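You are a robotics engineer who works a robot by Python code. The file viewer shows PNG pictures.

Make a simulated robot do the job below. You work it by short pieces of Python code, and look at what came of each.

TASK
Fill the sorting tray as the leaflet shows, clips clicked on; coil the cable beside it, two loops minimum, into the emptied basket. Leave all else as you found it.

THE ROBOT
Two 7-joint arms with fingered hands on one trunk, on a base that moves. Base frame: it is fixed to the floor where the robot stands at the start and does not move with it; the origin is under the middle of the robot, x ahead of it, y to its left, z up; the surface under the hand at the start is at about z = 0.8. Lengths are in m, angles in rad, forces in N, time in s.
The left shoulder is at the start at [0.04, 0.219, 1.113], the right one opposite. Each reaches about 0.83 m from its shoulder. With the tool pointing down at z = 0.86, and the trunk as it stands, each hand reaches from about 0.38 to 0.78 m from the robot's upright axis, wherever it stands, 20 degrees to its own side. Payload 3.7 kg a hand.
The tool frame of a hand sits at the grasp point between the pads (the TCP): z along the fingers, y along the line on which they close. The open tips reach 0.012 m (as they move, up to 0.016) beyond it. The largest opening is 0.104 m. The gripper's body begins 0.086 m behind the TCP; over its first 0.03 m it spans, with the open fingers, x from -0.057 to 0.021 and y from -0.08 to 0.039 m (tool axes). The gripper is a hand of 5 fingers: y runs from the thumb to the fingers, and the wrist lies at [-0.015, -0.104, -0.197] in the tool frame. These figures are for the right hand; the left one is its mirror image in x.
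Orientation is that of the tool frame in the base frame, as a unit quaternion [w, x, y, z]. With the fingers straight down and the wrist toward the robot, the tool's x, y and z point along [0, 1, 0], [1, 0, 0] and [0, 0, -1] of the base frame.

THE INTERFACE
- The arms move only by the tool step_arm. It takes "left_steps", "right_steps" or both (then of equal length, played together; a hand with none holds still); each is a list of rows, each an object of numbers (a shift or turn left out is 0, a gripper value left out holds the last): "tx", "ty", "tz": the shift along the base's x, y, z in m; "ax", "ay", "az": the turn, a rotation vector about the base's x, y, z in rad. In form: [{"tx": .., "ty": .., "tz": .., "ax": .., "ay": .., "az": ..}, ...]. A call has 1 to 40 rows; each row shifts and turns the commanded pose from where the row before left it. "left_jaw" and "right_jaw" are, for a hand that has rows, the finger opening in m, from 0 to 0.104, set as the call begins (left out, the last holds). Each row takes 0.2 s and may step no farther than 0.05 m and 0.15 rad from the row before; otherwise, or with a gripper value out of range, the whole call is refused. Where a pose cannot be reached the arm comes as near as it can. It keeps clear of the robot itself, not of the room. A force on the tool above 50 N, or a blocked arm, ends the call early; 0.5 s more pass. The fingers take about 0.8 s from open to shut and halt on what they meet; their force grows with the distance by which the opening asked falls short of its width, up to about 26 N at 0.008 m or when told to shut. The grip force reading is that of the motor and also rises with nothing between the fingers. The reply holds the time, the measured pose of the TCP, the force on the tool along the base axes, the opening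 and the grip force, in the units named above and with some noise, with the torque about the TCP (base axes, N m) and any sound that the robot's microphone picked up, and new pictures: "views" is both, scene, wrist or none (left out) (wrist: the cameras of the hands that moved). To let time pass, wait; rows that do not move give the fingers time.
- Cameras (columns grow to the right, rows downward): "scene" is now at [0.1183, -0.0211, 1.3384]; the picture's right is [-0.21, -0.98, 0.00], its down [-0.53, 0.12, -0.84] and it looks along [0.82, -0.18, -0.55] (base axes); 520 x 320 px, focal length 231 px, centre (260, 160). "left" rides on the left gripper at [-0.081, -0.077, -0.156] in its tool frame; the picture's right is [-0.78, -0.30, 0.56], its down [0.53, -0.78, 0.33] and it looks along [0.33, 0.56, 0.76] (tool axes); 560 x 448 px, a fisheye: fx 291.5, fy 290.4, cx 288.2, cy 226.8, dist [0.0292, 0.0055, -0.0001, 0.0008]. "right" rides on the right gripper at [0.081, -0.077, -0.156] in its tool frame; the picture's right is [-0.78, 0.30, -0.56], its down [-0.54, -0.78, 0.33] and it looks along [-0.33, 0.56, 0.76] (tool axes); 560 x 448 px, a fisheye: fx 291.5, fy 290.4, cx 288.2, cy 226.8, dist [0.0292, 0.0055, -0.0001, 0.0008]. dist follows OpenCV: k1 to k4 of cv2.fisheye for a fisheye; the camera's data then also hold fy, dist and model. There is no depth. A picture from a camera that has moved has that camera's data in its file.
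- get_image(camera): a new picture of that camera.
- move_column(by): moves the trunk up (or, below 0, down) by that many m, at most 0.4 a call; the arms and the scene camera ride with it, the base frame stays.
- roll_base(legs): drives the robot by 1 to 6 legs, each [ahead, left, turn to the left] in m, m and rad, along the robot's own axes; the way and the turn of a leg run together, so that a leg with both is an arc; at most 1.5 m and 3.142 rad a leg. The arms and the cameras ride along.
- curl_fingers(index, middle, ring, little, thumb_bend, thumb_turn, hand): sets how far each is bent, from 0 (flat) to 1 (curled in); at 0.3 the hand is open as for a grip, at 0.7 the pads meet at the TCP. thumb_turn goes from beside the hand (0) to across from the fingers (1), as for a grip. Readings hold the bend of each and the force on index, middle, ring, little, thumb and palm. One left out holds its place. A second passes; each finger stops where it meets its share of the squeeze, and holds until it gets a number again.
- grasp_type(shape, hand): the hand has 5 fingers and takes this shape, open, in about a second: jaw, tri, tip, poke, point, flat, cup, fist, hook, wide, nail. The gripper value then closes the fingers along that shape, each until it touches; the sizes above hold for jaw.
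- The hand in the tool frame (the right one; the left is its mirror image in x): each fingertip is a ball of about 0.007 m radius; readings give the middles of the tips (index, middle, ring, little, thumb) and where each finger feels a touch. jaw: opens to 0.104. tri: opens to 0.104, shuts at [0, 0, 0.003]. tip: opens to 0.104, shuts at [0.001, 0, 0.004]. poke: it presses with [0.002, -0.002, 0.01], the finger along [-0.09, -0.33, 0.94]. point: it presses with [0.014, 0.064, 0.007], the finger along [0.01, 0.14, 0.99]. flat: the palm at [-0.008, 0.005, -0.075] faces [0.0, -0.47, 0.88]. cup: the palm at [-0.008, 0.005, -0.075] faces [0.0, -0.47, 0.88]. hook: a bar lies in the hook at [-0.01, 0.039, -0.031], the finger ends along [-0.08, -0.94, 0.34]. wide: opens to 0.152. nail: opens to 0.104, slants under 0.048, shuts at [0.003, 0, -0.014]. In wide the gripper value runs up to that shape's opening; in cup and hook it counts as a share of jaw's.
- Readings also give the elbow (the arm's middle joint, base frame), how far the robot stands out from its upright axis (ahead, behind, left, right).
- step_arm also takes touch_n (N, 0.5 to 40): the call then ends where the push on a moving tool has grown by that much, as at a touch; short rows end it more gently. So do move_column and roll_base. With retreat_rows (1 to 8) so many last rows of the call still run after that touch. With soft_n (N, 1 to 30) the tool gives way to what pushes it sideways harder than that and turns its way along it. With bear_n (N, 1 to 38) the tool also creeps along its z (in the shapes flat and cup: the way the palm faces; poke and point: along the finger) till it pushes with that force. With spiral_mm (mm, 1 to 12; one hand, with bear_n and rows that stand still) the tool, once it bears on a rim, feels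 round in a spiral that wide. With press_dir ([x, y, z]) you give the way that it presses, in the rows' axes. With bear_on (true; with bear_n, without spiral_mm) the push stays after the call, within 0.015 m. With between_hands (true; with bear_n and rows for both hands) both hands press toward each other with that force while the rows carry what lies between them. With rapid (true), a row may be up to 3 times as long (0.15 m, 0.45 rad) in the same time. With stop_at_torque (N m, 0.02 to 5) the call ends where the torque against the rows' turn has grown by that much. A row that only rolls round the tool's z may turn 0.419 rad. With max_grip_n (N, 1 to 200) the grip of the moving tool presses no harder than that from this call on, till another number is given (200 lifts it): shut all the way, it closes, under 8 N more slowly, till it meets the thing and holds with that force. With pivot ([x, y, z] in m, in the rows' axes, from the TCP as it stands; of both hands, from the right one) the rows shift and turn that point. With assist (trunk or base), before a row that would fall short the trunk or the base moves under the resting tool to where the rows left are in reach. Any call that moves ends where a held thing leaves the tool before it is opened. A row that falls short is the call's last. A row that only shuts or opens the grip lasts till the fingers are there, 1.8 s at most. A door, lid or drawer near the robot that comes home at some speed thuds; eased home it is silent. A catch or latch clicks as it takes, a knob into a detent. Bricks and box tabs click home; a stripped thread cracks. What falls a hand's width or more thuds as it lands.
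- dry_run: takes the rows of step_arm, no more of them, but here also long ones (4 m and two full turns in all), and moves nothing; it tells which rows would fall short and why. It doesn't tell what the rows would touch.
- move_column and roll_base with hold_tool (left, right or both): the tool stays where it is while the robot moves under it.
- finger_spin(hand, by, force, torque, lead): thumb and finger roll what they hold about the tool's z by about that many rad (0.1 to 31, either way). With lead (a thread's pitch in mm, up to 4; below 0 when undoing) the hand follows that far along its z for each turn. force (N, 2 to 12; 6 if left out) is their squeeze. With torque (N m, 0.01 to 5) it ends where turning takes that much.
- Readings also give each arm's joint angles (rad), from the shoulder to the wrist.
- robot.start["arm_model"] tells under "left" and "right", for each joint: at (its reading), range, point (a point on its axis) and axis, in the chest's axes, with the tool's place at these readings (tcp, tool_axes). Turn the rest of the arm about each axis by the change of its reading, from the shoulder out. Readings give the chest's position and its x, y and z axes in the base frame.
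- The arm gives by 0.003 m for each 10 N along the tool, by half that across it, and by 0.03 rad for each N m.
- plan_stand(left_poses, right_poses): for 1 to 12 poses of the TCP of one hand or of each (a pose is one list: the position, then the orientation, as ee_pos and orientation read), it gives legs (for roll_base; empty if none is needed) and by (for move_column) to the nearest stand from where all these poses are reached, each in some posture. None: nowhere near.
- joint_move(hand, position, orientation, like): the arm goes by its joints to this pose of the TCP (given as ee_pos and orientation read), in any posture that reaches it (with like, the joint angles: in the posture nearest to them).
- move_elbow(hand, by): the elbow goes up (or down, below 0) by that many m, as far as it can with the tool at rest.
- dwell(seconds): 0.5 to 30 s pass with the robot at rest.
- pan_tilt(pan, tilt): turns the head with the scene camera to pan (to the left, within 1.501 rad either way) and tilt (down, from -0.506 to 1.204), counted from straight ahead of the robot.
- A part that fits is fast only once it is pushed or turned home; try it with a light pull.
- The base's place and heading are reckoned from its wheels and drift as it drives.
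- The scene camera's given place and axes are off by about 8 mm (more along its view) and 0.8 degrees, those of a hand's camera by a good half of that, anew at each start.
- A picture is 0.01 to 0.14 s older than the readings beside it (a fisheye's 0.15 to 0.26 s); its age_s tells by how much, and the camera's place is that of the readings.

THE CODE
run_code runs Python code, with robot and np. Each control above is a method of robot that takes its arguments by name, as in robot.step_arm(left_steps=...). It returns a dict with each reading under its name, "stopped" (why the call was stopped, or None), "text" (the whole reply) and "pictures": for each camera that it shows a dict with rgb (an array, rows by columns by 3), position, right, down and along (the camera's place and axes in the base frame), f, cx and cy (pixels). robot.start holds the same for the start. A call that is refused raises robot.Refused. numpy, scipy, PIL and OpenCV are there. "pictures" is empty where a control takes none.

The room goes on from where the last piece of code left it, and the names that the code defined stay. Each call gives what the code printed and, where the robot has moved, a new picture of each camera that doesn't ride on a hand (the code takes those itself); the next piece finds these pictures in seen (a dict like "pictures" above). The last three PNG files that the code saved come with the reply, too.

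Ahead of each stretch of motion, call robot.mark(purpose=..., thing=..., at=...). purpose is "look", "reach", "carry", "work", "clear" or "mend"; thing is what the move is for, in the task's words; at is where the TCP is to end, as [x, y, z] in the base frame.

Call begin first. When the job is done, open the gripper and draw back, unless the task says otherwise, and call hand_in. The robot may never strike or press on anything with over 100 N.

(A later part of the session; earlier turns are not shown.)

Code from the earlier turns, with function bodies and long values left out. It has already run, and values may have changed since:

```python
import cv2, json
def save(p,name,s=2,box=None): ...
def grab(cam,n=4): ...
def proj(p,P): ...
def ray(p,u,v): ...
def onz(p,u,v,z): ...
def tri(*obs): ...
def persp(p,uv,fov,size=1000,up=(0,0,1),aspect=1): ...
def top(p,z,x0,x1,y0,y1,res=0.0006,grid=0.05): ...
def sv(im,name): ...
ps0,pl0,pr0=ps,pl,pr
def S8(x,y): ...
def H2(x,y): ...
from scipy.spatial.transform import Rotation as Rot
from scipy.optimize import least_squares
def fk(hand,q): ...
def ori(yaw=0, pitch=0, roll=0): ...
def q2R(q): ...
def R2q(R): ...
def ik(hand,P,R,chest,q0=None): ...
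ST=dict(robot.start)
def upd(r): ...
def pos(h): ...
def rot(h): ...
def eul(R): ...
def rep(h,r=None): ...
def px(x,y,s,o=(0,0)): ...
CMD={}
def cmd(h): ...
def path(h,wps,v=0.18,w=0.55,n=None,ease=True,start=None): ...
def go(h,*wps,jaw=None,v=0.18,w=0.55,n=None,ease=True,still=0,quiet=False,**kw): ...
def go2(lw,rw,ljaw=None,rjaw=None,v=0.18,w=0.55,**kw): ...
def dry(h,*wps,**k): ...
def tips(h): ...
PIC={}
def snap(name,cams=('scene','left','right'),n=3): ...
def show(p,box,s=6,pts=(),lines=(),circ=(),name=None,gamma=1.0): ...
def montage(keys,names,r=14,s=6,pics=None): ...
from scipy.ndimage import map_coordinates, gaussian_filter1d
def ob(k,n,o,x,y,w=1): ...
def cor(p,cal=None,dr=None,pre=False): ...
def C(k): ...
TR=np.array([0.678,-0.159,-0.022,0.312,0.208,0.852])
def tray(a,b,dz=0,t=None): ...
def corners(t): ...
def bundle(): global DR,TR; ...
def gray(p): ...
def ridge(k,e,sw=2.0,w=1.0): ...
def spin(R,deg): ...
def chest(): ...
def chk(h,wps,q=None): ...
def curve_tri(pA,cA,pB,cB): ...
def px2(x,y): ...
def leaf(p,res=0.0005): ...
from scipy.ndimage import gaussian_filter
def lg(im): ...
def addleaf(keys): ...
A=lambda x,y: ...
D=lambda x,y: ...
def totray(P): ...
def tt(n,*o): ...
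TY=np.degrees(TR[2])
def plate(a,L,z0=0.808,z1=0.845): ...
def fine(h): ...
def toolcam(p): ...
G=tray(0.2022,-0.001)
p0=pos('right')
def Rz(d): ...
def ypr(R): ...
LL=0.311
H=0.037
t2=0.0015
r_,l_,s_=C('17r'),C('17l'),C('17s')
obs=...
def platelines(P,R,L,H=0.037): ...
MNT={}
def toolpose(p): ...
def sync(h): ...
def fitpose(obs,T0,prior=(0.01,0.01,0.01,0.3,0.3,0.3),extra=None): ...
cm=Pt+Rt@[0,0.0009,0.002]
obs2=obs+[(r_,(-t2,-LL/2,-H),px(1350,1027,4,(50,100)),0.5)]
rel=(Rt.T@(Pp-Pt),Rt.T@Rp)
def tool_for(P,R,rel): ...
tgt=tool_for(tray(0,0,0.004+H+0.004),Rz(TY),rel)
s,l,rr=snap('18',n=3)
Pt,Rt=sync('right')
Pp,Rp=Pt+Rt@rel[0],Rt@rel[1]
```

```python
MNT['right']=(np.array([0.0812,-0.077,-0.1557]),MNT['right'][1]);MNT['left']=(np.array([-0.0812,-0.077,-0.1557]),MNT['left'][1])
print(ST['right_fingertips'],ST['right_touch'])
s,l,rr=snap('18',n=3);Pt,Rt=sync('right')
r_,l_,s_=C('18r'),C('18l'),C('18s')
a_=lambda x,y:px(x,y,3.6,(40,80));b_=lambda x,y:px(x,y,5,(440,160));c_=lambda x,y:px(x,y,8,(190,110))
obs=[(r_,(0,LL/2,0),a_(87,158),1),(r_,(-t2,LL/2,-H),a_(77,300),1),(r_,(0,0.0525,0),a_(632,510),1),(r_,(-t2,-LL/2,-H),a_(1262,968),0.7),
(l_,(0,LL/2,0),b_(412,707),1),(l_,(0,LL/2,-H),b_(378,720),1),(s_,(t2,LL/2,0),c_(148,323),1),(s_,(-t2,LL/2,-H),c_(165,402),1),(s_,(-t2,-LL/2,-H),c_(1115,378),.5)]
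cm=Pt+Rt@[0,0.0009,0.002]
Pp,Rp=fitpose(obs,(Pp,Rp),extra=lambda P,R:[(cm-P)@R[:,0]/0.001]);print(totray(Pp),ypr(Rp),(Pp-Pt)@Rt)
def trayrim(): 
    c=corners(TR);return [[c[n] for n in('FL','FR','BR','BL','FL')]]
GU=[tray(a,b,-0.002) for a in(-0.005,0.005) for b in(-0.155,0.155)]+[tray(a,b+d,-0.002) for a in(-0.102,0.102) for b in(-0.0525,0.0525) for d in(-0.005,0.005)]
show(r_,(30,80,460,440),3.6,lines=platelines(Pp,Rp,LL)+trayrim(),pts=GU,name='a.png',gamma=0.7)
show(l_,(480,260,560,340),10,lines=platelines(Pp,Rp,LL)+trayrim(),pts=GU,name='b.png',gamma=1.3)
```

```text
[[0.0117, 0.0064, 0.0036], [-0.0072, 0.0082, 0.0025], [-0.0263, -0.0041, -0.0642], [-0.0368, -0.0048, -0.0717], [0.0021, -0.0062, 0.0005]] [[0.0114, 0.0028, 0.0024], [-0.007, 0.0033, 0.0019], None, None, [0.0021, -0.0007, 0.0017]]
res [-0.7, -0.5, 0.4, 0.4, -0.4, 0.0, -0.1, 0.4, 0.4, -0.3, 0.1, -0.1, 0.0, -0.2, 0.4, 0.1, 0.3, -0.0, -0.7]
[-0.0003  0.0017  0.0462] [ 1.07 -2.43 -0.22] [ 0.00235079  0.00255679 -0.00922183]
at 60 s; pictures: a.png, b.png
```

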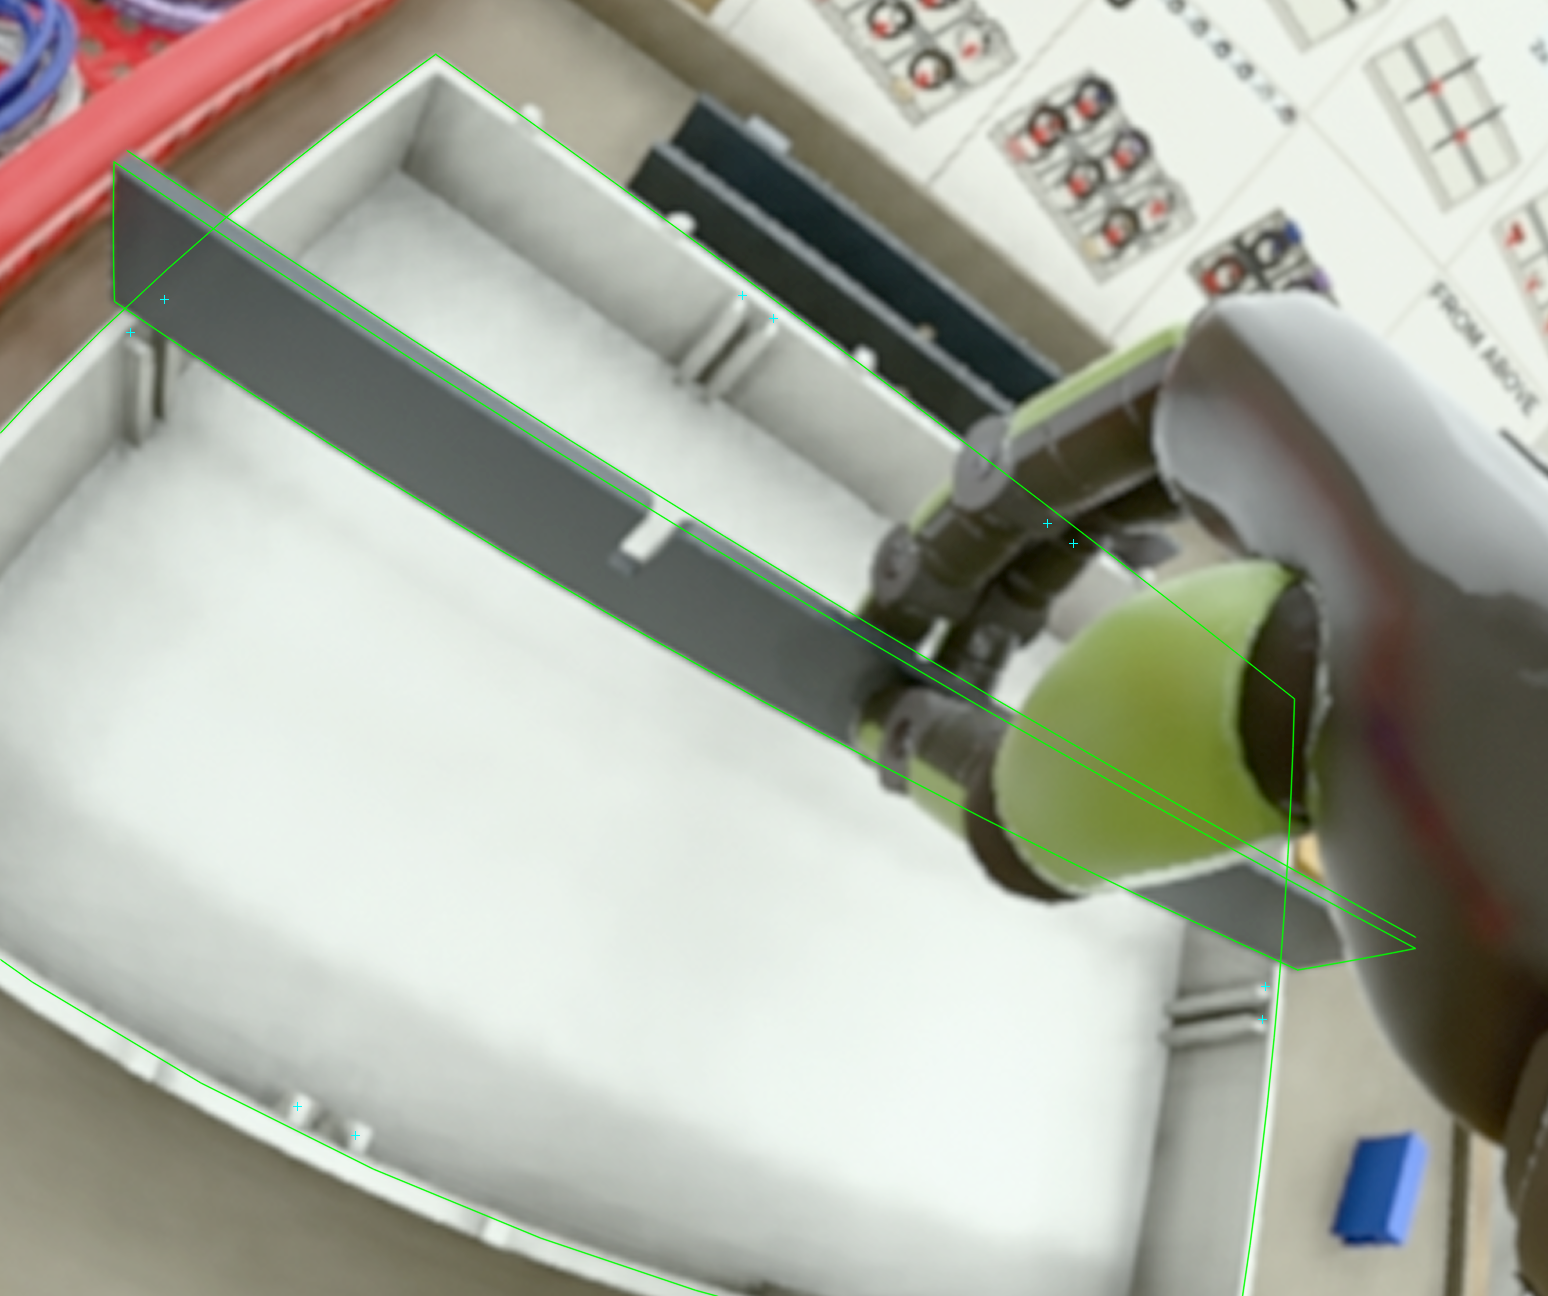

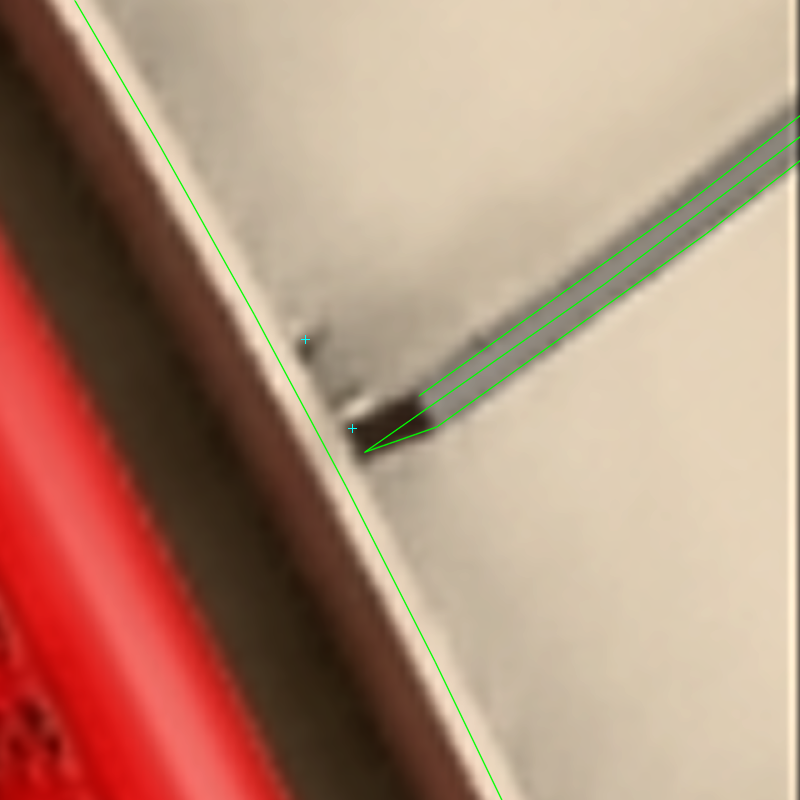

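```python
rel=(Rt.T@(Pp-Pt),Rt.T@Rp)
tgt=tool_for(tray(-0.0005,0,H+0.003),Rz(TY),rel);print(tgt[0],eul(tgt[1]))
robot.mark(purpose='work',thing='long divider into its guides',at=list(tgt[0]-[0,0,0.04]))
r=go('right',tgt,n=3)
s,l,rr=snap('19',n=3);Pt,Rt=sync('right');Pp,Rp=Pt+Rt@rel[0],Rt@rel[1];print(totray(Pp),ypr(Rp),ST['right_fingertips'])
r_,l_=C('19r'),C('19l')
sv(np.hstack([show(r_,(40,110,130,220),8,lines=platelines(Pp,Rp,LL),pts=GU,gamma=0.8),show(r_,(330,290,420,400),8,lines=platelines(Pp,Rp,LL),pts=GU,gamma=0.8)]),'a.png')
show(l_,(480,260,560,340),10,name='b.png',gamma=1.3)
```

```text
[ 0.68233477 -0.16216969  0.88083302] [-3.3  5.2 -0.9]
r [ 0.6816 -0.1613  0.88  ] [-2.9  5.5 -1.3] F [0.7, -0.2, -1.1] M [0.0, 0.04, 0.04] gap 0.005 gf 25.4 ff [10.3, 9.9, 0.0, 0.0, 20.3, 0.1]  | right joints allow a turn about the tool's z of: [1.745, -4.014]
[-0.0014  0.0004  0.0378] [-1.3  -0.19 -0.41] [[0.0094, 0.0071, 0.0031], [-0.0073, 0.0073, 0.0018], [-0.0263, -0.0041, -0.0642], [-0.0368, -0.0048, -0.0717], [0.0021, -0.0062, 0.0005]]
at 61 s; pictures: scene, a.png, b.png
```

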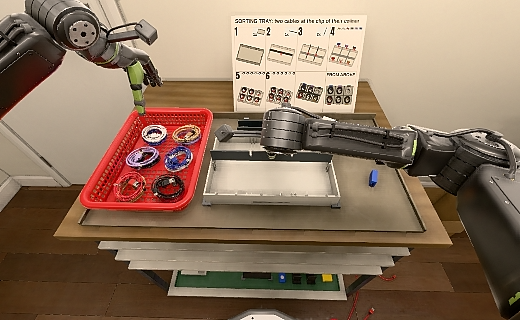

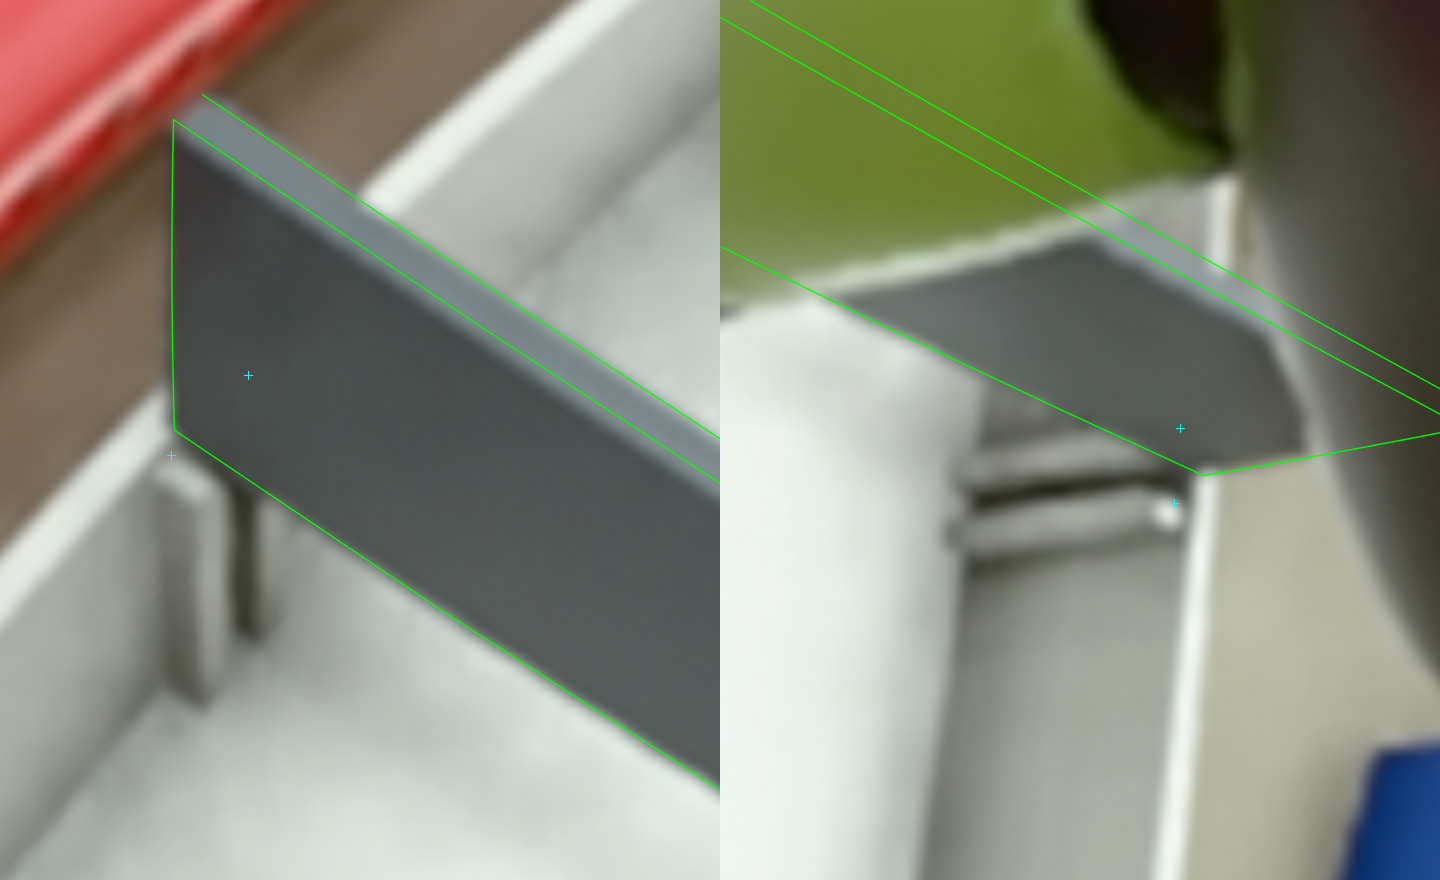

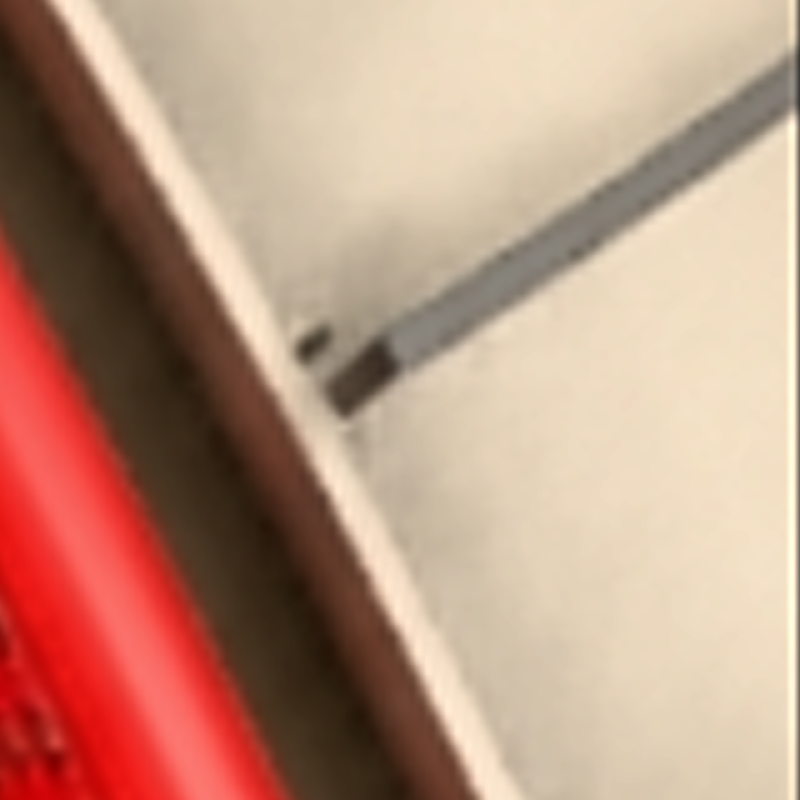

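```python
P1=Pt+[0.0012,0,0];R1=Rz(-0.5)@Rot.from_euler('x',0.3,degrees=True).as_matrix()@Rt
r=go('right',(P1,R1),n=1,quiet=True)
r=go('right',P1+[0,0,-0.042],v=0.03,ease=False,touch_n=5)
s,l,rr=snap('20',n=2);Pt,Rt=sync('right');Pp,Rp=Pt+Rt@rel[0],Rt@rel[1];print(totray(Pp),ypr(Rp),ST['right_fingertips'])
r_,l_=C('20r'),C('20l')
show(r_,(30,80,460,440),3.6,name='a.png',gamma=0.8)
show(l_,(480,260,560,340),10,name='b.png',gamma=1.3)
```

```text
r [ 0.6833 -0.1616  0.8394] [-3.2  5.3 -0.7] F [-0.7, 2.9, 0.7] M [0.05, 0.01, 0.01] gap 0.0066 gf 25.7 ff [11.9, 8.8, 0.0, 0.0, 20.4, 0.1]  STOP:stopped in row 8 (right hand): the force on the tool changed by as much as was asked; the commanded pose now lies on the row's line, as far along as the tool got | right joints allow a turn about the tool's z of: [1.745, -3.84] | stopped in row 8 (right hand): the force on the tool changed by as much as was asked; the commanded pose now lies on the row's line, as far along as the tool got
[ 0.0004 -0.0001 -0.0005] [-1.66 -0.16  0.2 ] [[0.0048, 0.0084, 0.0033], [-0.0088, 0.0071, 0.0024], [-0.0263, -0.0041, -0.0642], [-0.0368, -0.0048, -0.0717], [0.0007, -0.0065, 0.0006]]
at 64 s; pictures: scene, a.png, b.png
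```

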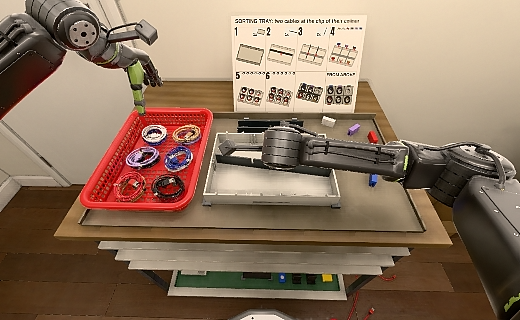

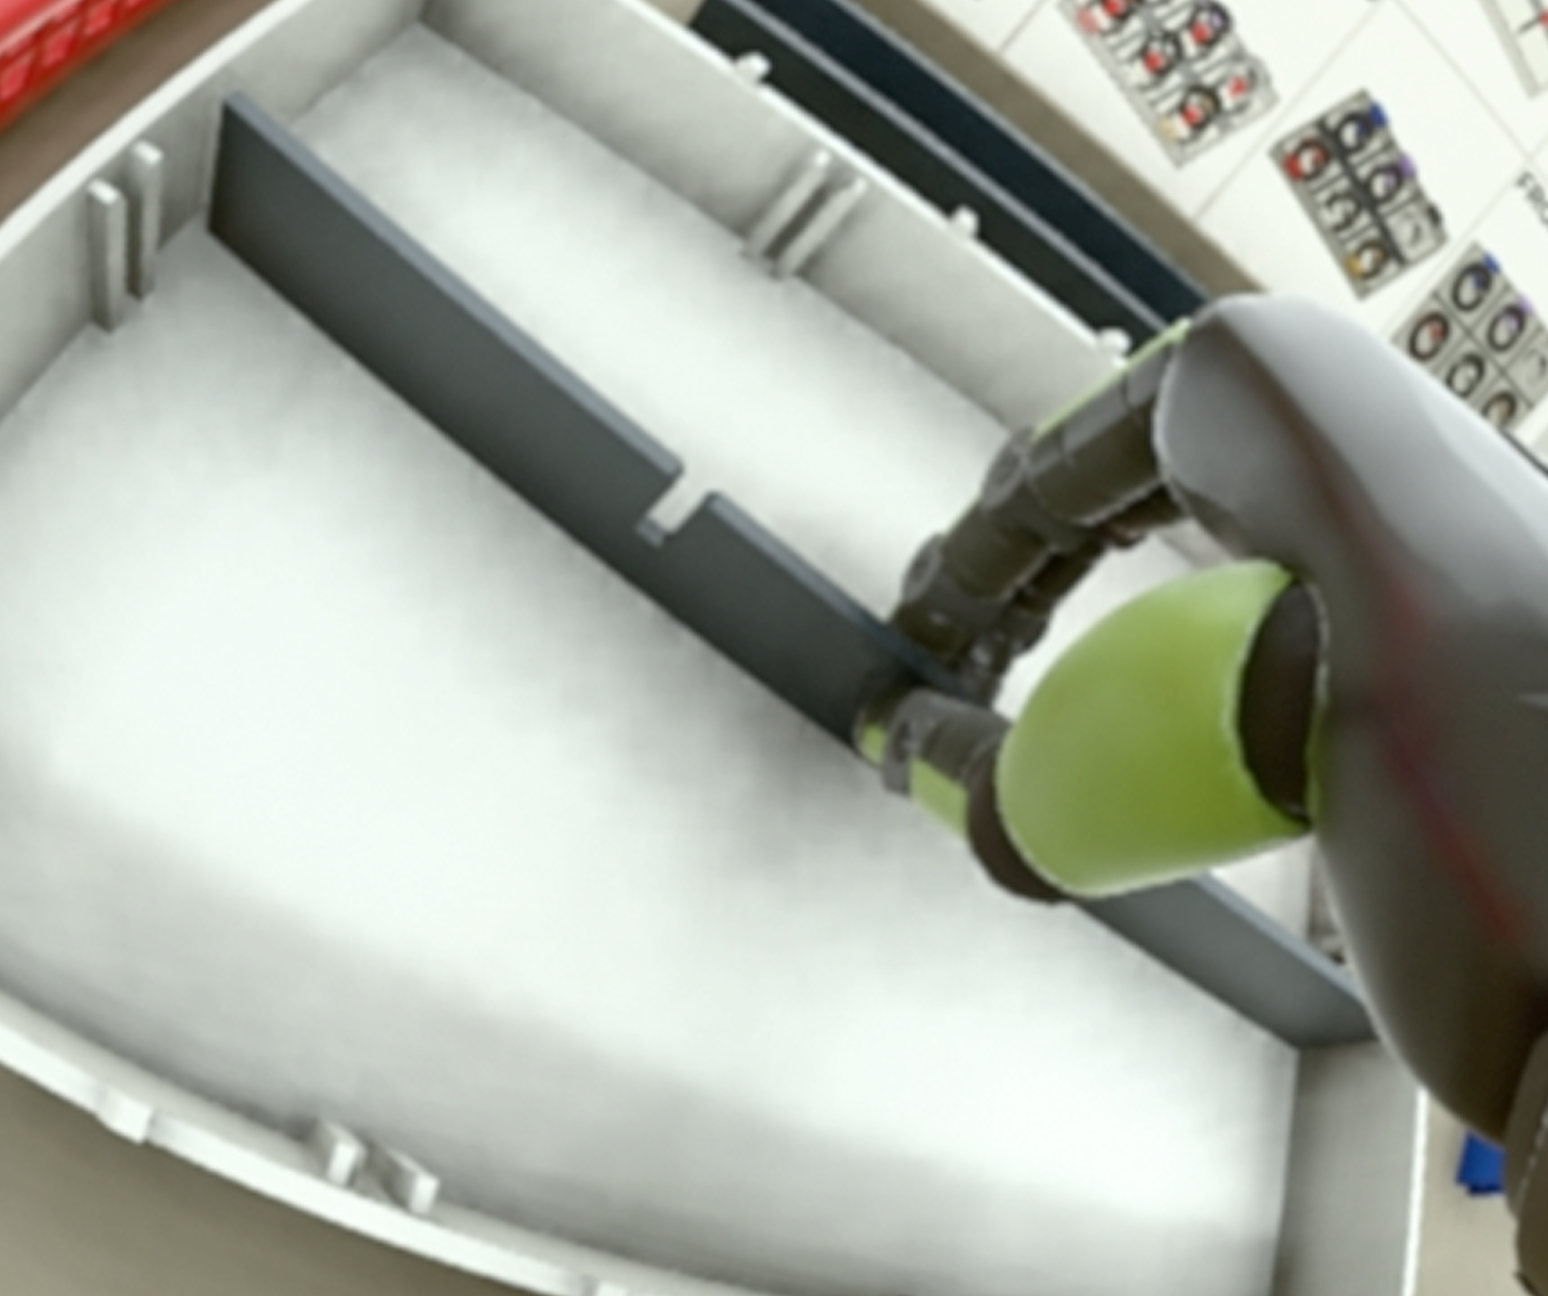

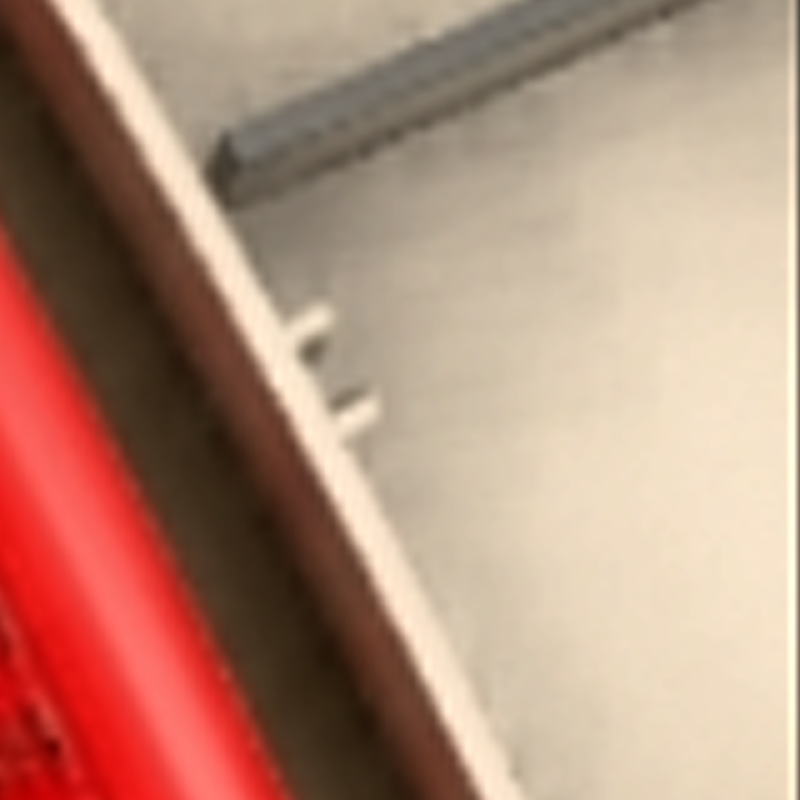

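```python
print(ST['right_bend'],ST['right_touch'])
def plate_yaw(p):
    # direction of the dark plate's lower edge left of the hand, in the tool frame (plane z=+0.028)
    q=cor(p);P,R=toolpose(p);xs=np.arange(0.07,0.141,0.01);ys=np.arange(-0.04,0.04,0.0002);out=[]
    g=p['rgb'].astype(float).mean(2)
    for x in xs:
        W=P+np.stack([np.full_like(ys,x),ys,np.full_like(ys,0.028)],1)@R.T;uv=proj(q,W)
        v=map_coordinates(g,[uv[:,1],uv[:,0]],order=1);d=v<95
        i=np.argmax(np.convolve(d,np.ones(20),'valid')>=20);out.append(ys[i])
    k=np.polyfit(xs,out,1);return round(-np.degrees(k[0]),2),round(k[1]*1000,1)
for k in['18r','19r','20r']: print(k,plate_yaw(PIC[k]))
def rpic(h='right'):
    p=robot.get_image(camera=h)['pictures'][h];p['cam']=h;return p
robot.mark(purpose='mend',thing='long divider',at=[0.683,-0.161,0.886])
p0=pos('right')
r=go('right',p0+[0,0.0008,0.047],v=0.06);print(ST['right_fingertips'],ST['right_bend'],ST['clock'])
for i in range(5):
    rr=robot.get_image(camera='right');p=rr['pictures']['right'];p['cam']='right';print(rr['taken'],plate_yaw(p))
save(p,'a.png',2)
```

```text
[0.7, 0.71, 1.0, 1.0, 0.68, 1.0] [[0.0059, 0.0046, 0.0027], [-0.008, 0.0017, 0.001], None, None, [-0.0001, -0.0004, 0.0006]]
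18r (np.float64(11.55), np.float64(14.7))
19r (np.float64(1.34), np.float64(-1.3))
20r (np.float64(-6.67), np.float64(-1.3))
r [ 0.6839 -0.1604  0.8847] [-3.5  5.3 -0.9] F [-0.6, 0.0, 0.1] M [0.01, -0.01, -0.02] gap 0.005 gf 25.9 ff [10.6, 9.4, 0.0, 0.0, 20.1, 0.0]  | right joints allow a turn about the tool's z of: [1.745, -3.84]
[[0.0098, 0.0061, 0.0031], [-0.0113, 0.0068, 0.0023], [-0.0263, -0.0041, -0.0642], [-0.0368, -0.0048, -0.0717], [-0.0006, -0.0055, 0.0012]] [0.7, 0.71, 1.0, 1.0, 0.68, 1.0] 65.3
 (np.float64(0.37), np.float64(-1.4))
 (np.float64(0.3), np.float64(-1.6))
 (np.float64(0.27), np.float64(-1.6))
 (np.float64(0.37), np.float64(-1.4))
 (np.float64(0.27), np.float64(-1.6))
at 65 s; pictures: scene, a.png
```

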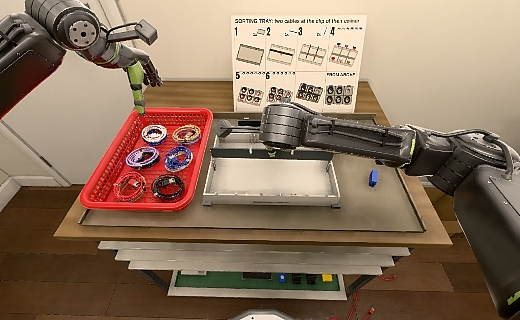

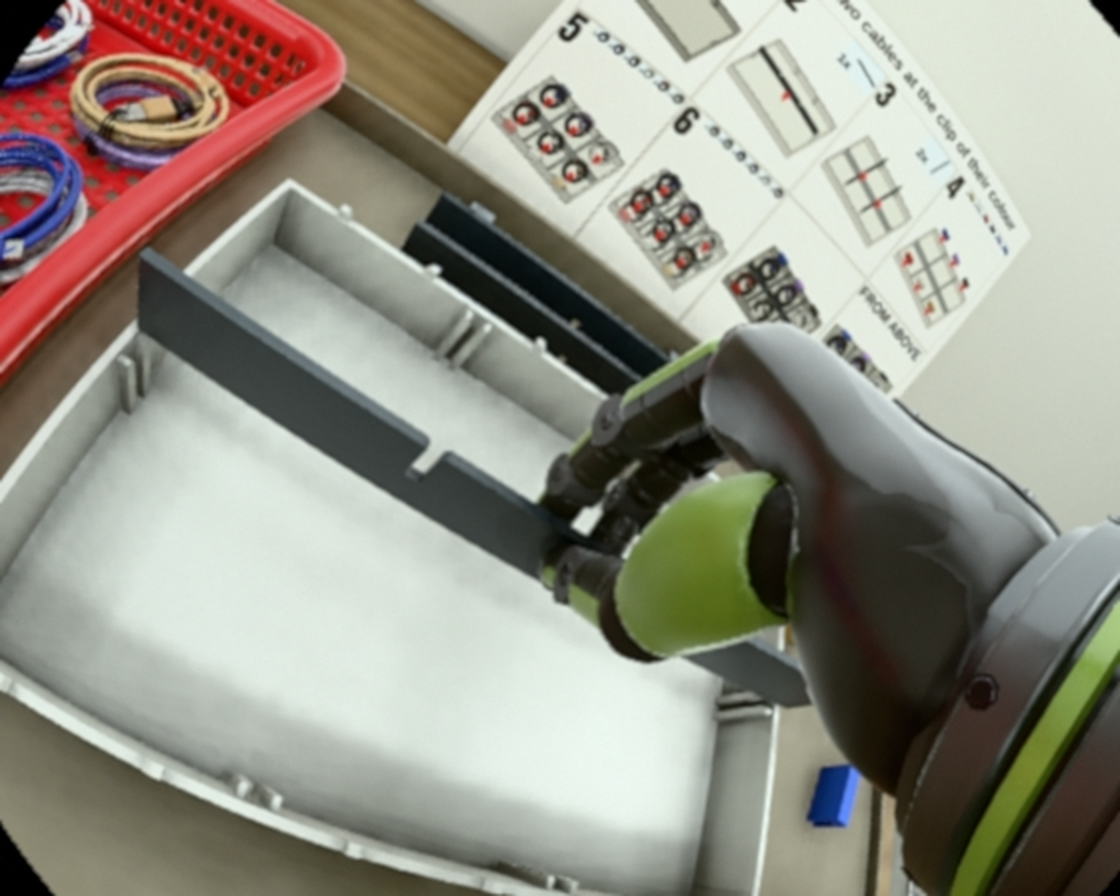

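```python
for i in range(3):
    r=upd(robot.dwell(seconds=0.5));print(ST['clock'],plate_yaw(rpic()),[ST['right_fingertips'][j] for j in(0,1,4)],ST['right_finger forces'])
r=go('right',still=2,jaw=0.0,max_grip_n=10,quiet=True)
for i in range(4):
    print(ST['clock'],plate_yaw(rpic()),[ST['right_fingertips'][j] for j in(0,1,4)],ST['right_finger forces'])
    if i<3: r=upd(robot.dwell(seconds=0.5))
```

```text
65.8 (np.float64(0.23), np.float64(-1.2)) [[0.0092, 0.0056, 0.0033], [-0.0113, 0.0068, 0.0023], [-0.0011, -0.0058, 0.0012]] [11.3, 9.5, 0.0, 0.1, 20.9, 0.0]
66.3 (np.float64(1.31), np.float64(-1.3)) [[0.0092, 0.0056, 0.0033], [-0.0113, 0.0068, 0.0023], [-0.0011, -0.0058, 0.0012]] [11.5, 9.6, 0.1, 0.1, 20.9, 0.1]
66.8 (np.float64(9.52), np.float64(11.4)) [[0.0102, 0.0054, 0.0025], [-0.0057, 0.0075, 0.0019], [-0.0011, -0.0058, 0.0012]] [9.5, 11.1, 0.1, 0.0, 20.5, 0.1]
67.6 (np.float64(9.4), np.float64(4.6)) [[0.0067, 0.0065, 0.0021], [-0.0092, 0.0084, 0.0024], [-0.0015, -0.0064, 0.0023]] [4.2, 3.8, 0.0, 0.0, 7.9, 0.0]
68.1 (np.float64(12.71), np.float64(11.6)) [[0.0082, 0.0055, 0.0021], [-0.0092, 0.0084, 0.0024], [-0.0015, -0.0064, 0.0023]] [3.7, 3.3, 0.1, 0.1, 7.1, 0.0]
68.6 (np.float64(9.48), np.float64(7.8)) [[0.0082, 0.0055, 0.0021], [-0.0092, 0.0084, 0.0024], [-0.0003, -0.0072, 0.0019]] [3.5, 3.1, 0.0, 0.0, 6.6, 0.1]
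69.1 (np.float64(4.11), np.float64(-0.1)) [[0.0082, 0.0055, 0.0021], [-0.0092, 0.0084, 0.0024], [-0.0003, -0.0072, 0.0019]] [3.6, 3.2, 0.0, 0.0, 6.7, 0.1]
at 69 s; pictures: scene
```

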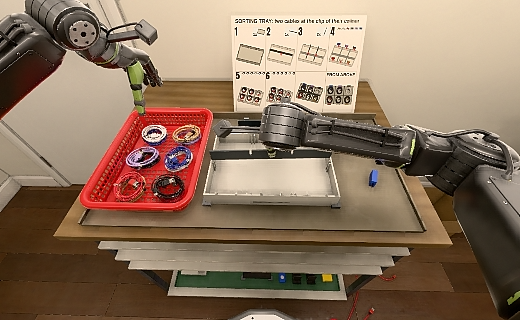

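```python
def plate_yaw(p,xs=np.arange(0.065,0.136,0.005),zz=0.028):
    q=cor(p);P,R=toolpose(p);ys=np.arange(-0.04,0.04,0.0002);g=p['rgb'].astype(float).mean(2);E=[]
    for x in xs:
        W=P+np.stack([np.full_like(ys,x),ys,np.full_like(ys,zz)],1)@R.T;uv=proj(q,W)
        v=map_coordinates(g,[uv[:,1],uv[:,0]],order=1);E.append(-gaussian_filter1d(v,3,order=1))
    E=np.array(E);best=(-1,)
    for a in np.arange(-12,12,0.1):
        sh=np.round(-np.tan(np.radians(a))*(xs-0.1)/0.0002).astype(int)
        S=sum(np.roll(E[i],-sh[i]) for i in range(len(xs)));j=S.argmax()
        if S[j]>best[0]: best=(S[j],a,ys[j])
    return round(float(best[1]),1),round(float(best[2]*1000),1),round(float(best[0]/len(xs)),1)
for k in['18r','19r','20r']: print(k,plate_yaw(PIC[k]))
p=rpic();print(plate_yaw(p));save(p,'a.png',2);print(ST['right_bend'],ST['right_touch'],ST['right_finger_gap'],ST['right_grasp_force'])
```

```text
18r (1.0, -4.2, 13.5)
19r (1.2, -4.2, 13.2)
20r (-7.0, 10.4, 9.9)
(3.5, -8.2, 12.8)
[0.71, 0.7, 1.0, 1.0, 0.68, 1.0] [[0.0086, 0.0013, 0.0031], [-0.0097, 0.0032, 0.0025], None, None, [-0.0001, -0.0025, 0.0018]] 0.006 10.5
at 69 s; pictures: a.png
```

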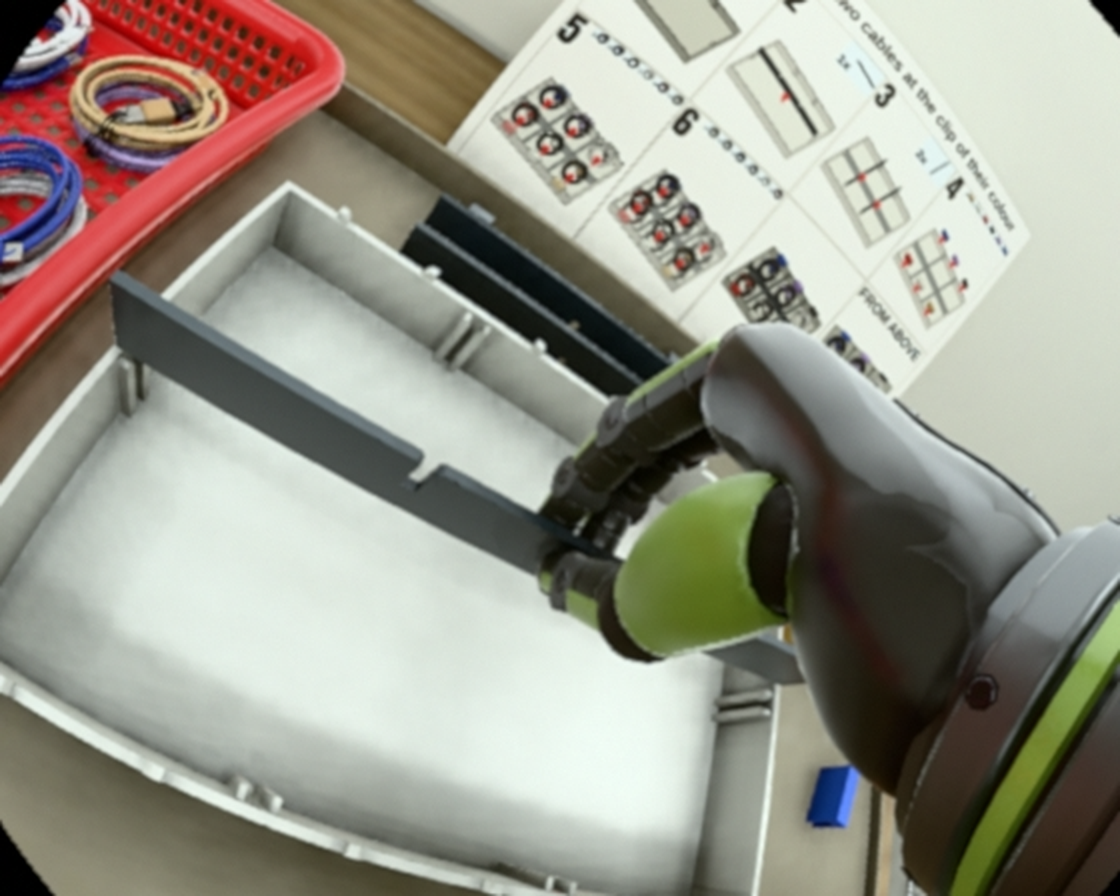

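```python
for i in range(4):
    r=upd(robot.dwell(seconds=0.5));print(ST['clock'],plate_yaw(rpic()),[ST['right_fingertips'][j] for j in(0,1,4)],ST['right_finger forces'],ST['right_bend'])
```

```text
69.6 (3.5, -8.2, 11.7) [[0.0082, 0.0055, 0.0021], [-0.0092, 0.0084, 0.0024], [-0.0003, -0.0072, 0.0019]] [3.6, 3.0, 0.1, 0.0, 6.7, 0.0] [0.71, 0.7, 1.0, 1.0, 0.68, 1.0]
70.1 (3.5, -8.2, 12.2) [[0.0082, 0.0055, 0.0021], [-0.0092, 0.0084, 0.0024], [-0.0003, -0.0072, 0.0019]] [3.6, 3.0, 0.0, 0.0, 6.6, 0.0] [0.71, 0.7, 1.0, 1.0, 0.68, 1.0]
70.6 (2.2, -5.6, 12.8) [[0.0085, 0.0067, 0.003], [-0.0092, 0.0084, 0.0024], [-0.0003, -0.0072, 0.0019]] [3.8, 2.9, 0.0, 0.0, 6.8, 0.1] [0.71, 0.7, 1.0, 1.0, 0.69, 1.0]
71.1 (2.2, -5.6, 10.9) [[0.0085, 0.0067, 0.003], [-0.0092, 0.0084, 0.0024], [-0.0003, -0.0072, 0.0019]] [3.8, 2.9, 0.0, 0.0, 6.9, 0.1] [0.71, 0.7, 1.0, 1.0, 0.69, 1.0]
at 71 s; pictures: scene
```

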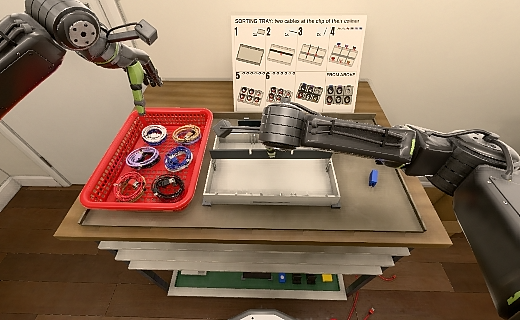

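```python
def handmask(p):
    # rough mask of the own hand in a hand camera's picture (True = free)
    m=np.ones(p['rgb'].shape[:2],np.uint8)
    poly=np.array([(262,240),(290,195),(345,160),(385,155),(450,195),(560,262),(560,448),(440,448),(398,375),(392,322),(345,338),(305,335),(262,300)])
    if p['cam']=='left': poly=np.c_[576-poly[:,0],poly[:,1]]
    if p['cam']!='scene': cv2.fillPoly(m,[poly.astype(np.int32)],0)
    return m
def edgepts(p,A,B,inward,pol,rng=4,step=4,chan=None,thr=4,mask=None):
    # A,B: 3D ends; inward: a 3D vector into the face; pol=+1: the face is the brighter side
    if '_g' not in p: p['_g']=gaussian_filter(p['rgb'].astype(float).mean(2),0.5)
    g=p['_g'] if chan is None else chan;Hh,Ww=g.shape
    n=max(2,int(np.linalg.norm(proj(p,A)-proj(p,B))/step));t=(np.arange(n)+0.5)/n
    P=A+(B-A)*t[:,None];uv=proj(p,P);d=proj(p,P+(B-A)*0.002)-uv;d/=np.linalg.norm(d,axis=1)[:,None];N=np.c_[-d[:,1],d[:,0]]
    N*=np.sign(((proj(p,P+np.array(inward)*0.0005)-uv)*N).sum(1))[:,None]
    s=np.arange(-rng-1,rng+1.01,0.1);out=[]
    for i in range(n):
        u,v=uv[i]
        if not(rng+2<u<Ww-rng-2 and rng+2<v<Hh-rng-2): continue
        if mask is not None and not mask[int(v),int(u)]: continue
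        pr_=np.mean([map_coordinates(g,[v+s*N[i,1]+a*d[i,1],u+s*N[i,0]+a*d[i,0]],order=1) for a in(-1,0,1)],0)
        e=gaussian_filter1d(pr_,4,order=1)*10;e=np.abs(e) if pol==0 else pol*e;e[:10]=0;e[-10:]=0;j=e.argmax()
        if e[j]>thr and 10<j<len(s)-11: out.append((t[i],uv[i]+s[j]*N[i],N[i]))
    return out
def track(pics,segs,T0,prior,rngs=(6,3,2,1.5),extra=None,wts=None,verbose=True,masks=None):
    P0,Rm=T0;x=np.zeros(6);masks=masks or [handmask(p) for p in pics]
    pose=lambda x:(P0+x[:3],Rot.from_rotvec(x[3:]).as_matrix()@Rm)
    for rng in rngs:
        P,R=pose(x);M=[]
        for ip,p in enumerate(pics):
            for sg in (segs(p,P,R) if callable(segs) else segs):
                A,B,inw,pol=[np.array(a,float) for a in sg[:3]]+[sg[3]]
                o=edgepts(p,P+R@A,P+R@B,R@inw,pol,rng,step=sg[4] if len(sg)>4 else 4,mask=masks[ip],chan=p.get('_c'))
                if o: M.append((p,np.array([A+(B-A)*a[0] for a in o]),np.array([a[1] for a in o]),np.array([a[2] for a in o]),(wts[ip] if wts else 1)*min(1,(8/len(o))**0.5)))
        def f(x):
            P,R=pose(x)
            return np.concatenate([((proj(p,P+m@R.T)-uv)*N).sum(1)*w/0.4 for p,m,uv,N,w in M]+[np.array(extra(P,R)) if extra else [],x/np.array(prior)])
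        s=least_squares(f,x,loss='soft_l1',x_scale=0.01);x=s.x
    if verbose:
        P,R=pose(x);print('edges',[(p['cam'][0],len(m),round(float(np.median(((proj(p,P+m@R.T)-uv)*N).sum(1))),1)) for p,m,uv,N,w in M])
    return pose(x)
TW=0.003
def traysegs(p,P,R,L=None,W=None):
    L=(L or TR[3])/2;W=(W or TR[4])/2;S=[]
    for o,sg in((TW/2,-1),(-TW/2,1)):
        l,w=L+o,W+o
        S+=[((-W+.004,l,0),(W-.004,l,0),(0,sg,0),1),((-W+.004,-l,0),(W-.004,-l,0),(0,-sg,0),1),((w,-L+.004,0),(w,L-.004,0),(sg,0,0),1),((-w,-L+.004,0),(-w,L-.004,0),(-sg,0,0),1)]
    return S
def TT(): return np.array([TR[0],TR[1],TR[5]]),Rz(np.degrees(TR[2]))
for k in ['13r','18r','19r','20r','18l','6l']:
    P,R=track([C(k)],traysegs,TT(),(0.003,0.003,0.003,0.003,0.003,0.01),rngs=(3,2,1.5));print(k,totray(P),ypr(R))
```

```text
edges [('r', 36, 0.7), ('r', 10, 0.6), ('r', 35, 0.9), ('r', 74, 0.6), ('r', 36, 0.7), ('r', 10, 0.6), ('r', 39, 0.9), ('r', 64, 0.4)]
13r [ 0.0008  0.0007 -0.0003] [-1.78  0.06 -0.01]
edges [('r', 43, 0.6), ('r', 23, 0.6), ('r', 34, 0.7), ('r', 44, 0.6), ('r', 22, 0.5), ('r', 36, 0.8), ('r', 56, 0.1)]
18r [-0.0004 -0.0009 -0.0012] [-1.73  0.32 -0.2 ]
edges [('r', 45, 0.6), ('r', 22, 0.5), ('r', 35, 0.8), ('r', 53, 0.8), ('r', 46, 0.7), ('r', 22, 0.6), ('r', 37, 0.7), ('r', 55, 0.7)]
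19r [-0.0011 -0.0011 -0.0007] [-1.77  0.   -0.02]
edges [('r', 56, 0.8), ('r', 5, 0.7), ('r', 42, 0.9), ('r', 33, 0.7), ('r', 58, 0.7), ('r', 6, 0.5), ('r', 42, 0.7), ('r', 41, 1.0)]
20r [-0.0011 -0.0009  0.0007] [-1.57  0.05  0.15]
edges [('l', 50, 0.4), ('l', 22, 0.4), ('l', 50, 0.4), ('l', 23, 0.5)]
18l [-0.0003  0.0009  0.0048] [-1.63 -0.01  0.02]
edges [('l', 37, 0.5), ('l', 12, 0.3), ('l', 43, 0.5), ('l', 37, 0.5), ('l', 37, 0.5), ('l', 13, 0.4), ('l', 47, 0.5), ('l', 37, 0.4)]
6l [-0.0006 -0.0001 -0.001 ] [-1.59 -0.04  0.13]
at 71 s; pictures: none, as the robot has not moved
```

```python
TW=0.0038;t2=0.0018
def mkplate(L,notch=()):
    def segs(p,P,R):
        c=R.T@(p['position']-P);sx=np.sign(c[0]) if abs(c[0])>t2 else 0
        S=[]
        if p['cam']=='left' and abs(c[0])<0.02:
            return [((s*t2,L/2-0.003,0),(s*t2,L/2-0.06,0),(-s,0,0),-1) for s in((-sx,) if abs(c[0])>0.008 else (1,-1))]
        sx=sx or -1
        S+=[((sx*t2,L/2-.003,-H),(sx*t2,0.02,-H),(0,0,1),-1),((sx*t2,-L/2+.003,-H),(sx*t2,-0.02,-H),(0,0,1),-1)]
        S+=[((-sx*t2,L/2-.003,0),(-sx*t2,0.06,0),(sx,0,0),-1),((-sx*t2,-L/2+.003,0),(-sx*t2,-0.06,0),(sx,0,0),-1)]
        for e in(1,-1):
            xx=-sx*t2 if e*c[1]>L/2 else sx*t2
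            S+=[((xx,e*L/2,-0.002),(xx,e*L/2,-H+0.002),(0,-e,0),-1,2)]
        return S
    return segs
def meas_plate(L,Rtar,Ptar_ab,name=None,cams=('right',)):
    global rel
    ps=[cor(rpic(c)) for c in cams];raw=rpic('right');Pt,Rt=sync('right')
    ya,yo,_=plate_yaw(raw,xs=np.arange(0.05,L/2-0.015,0.005))
    R=Rt@rel[1];P=Pt+Rt@rel[0]
    cur=np.degrees(np.arctan2(-(rel[1][:,1])[1],(rel[1][:,1])[0]));R=Rt@Rot.from_euler('z',-(ya-cur),degrees=True).as_matrix()@rel[1]
    cm=Pt+Rt@np.array([0,np.mean([t[1] for t in ST['right_touch'][:2] if t])/2+ST['right_touch'][4][1]/2,0.002])
    P,R=track(ps,mkplate(L),(P,R),(0.003,0.003,0.0015,0.01,0.05,0.05),extra=lambda P,R:[(cm-P)@R[:,0]/0.001])
    Pq,Rq=track(ps[:1],traysegs,TT(),(0.002,0.002,0.001,0.002,0.002,0.004),rngs=(3,2),verbose=False)
    rel=(Rt.T@(P-Pt),Rt.T@R)
    ends=[Rq.T@(P+R@np.array([0,e*L/2,-H])-Pq) for e in(1,-1)]
    print('yaw in hand',ya,'bottom ends in tray',np.round(ends,4).tolist(),'ypr',ypr(Rtar.T@Rq.T@R))
    if name: show(ps[0],(30,60,460,440),3.4,lines=platelines(P,R,L),name=name,gamma=0.8)
    return P,R,Pq,Rq,ends
P,R,Pq,Rq,ends=meas_plate(LL,np.eye(3),(0,0),'a.png')
```

```text
edges [('r', 49, -0.1), ('r', 7, 0.1), ('r', 36, -0.0), ('r', 15, 0.1), ('r', 1, 0.1)]
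yaw in hand 2.2 bottom ends in tray [[0.0004, 0.156, 0.0066], [0.0069, -0.1549, 0.0059]] ypr [ 1.19 -5.57  0.13]
at 71 s; pictures: a.png
```

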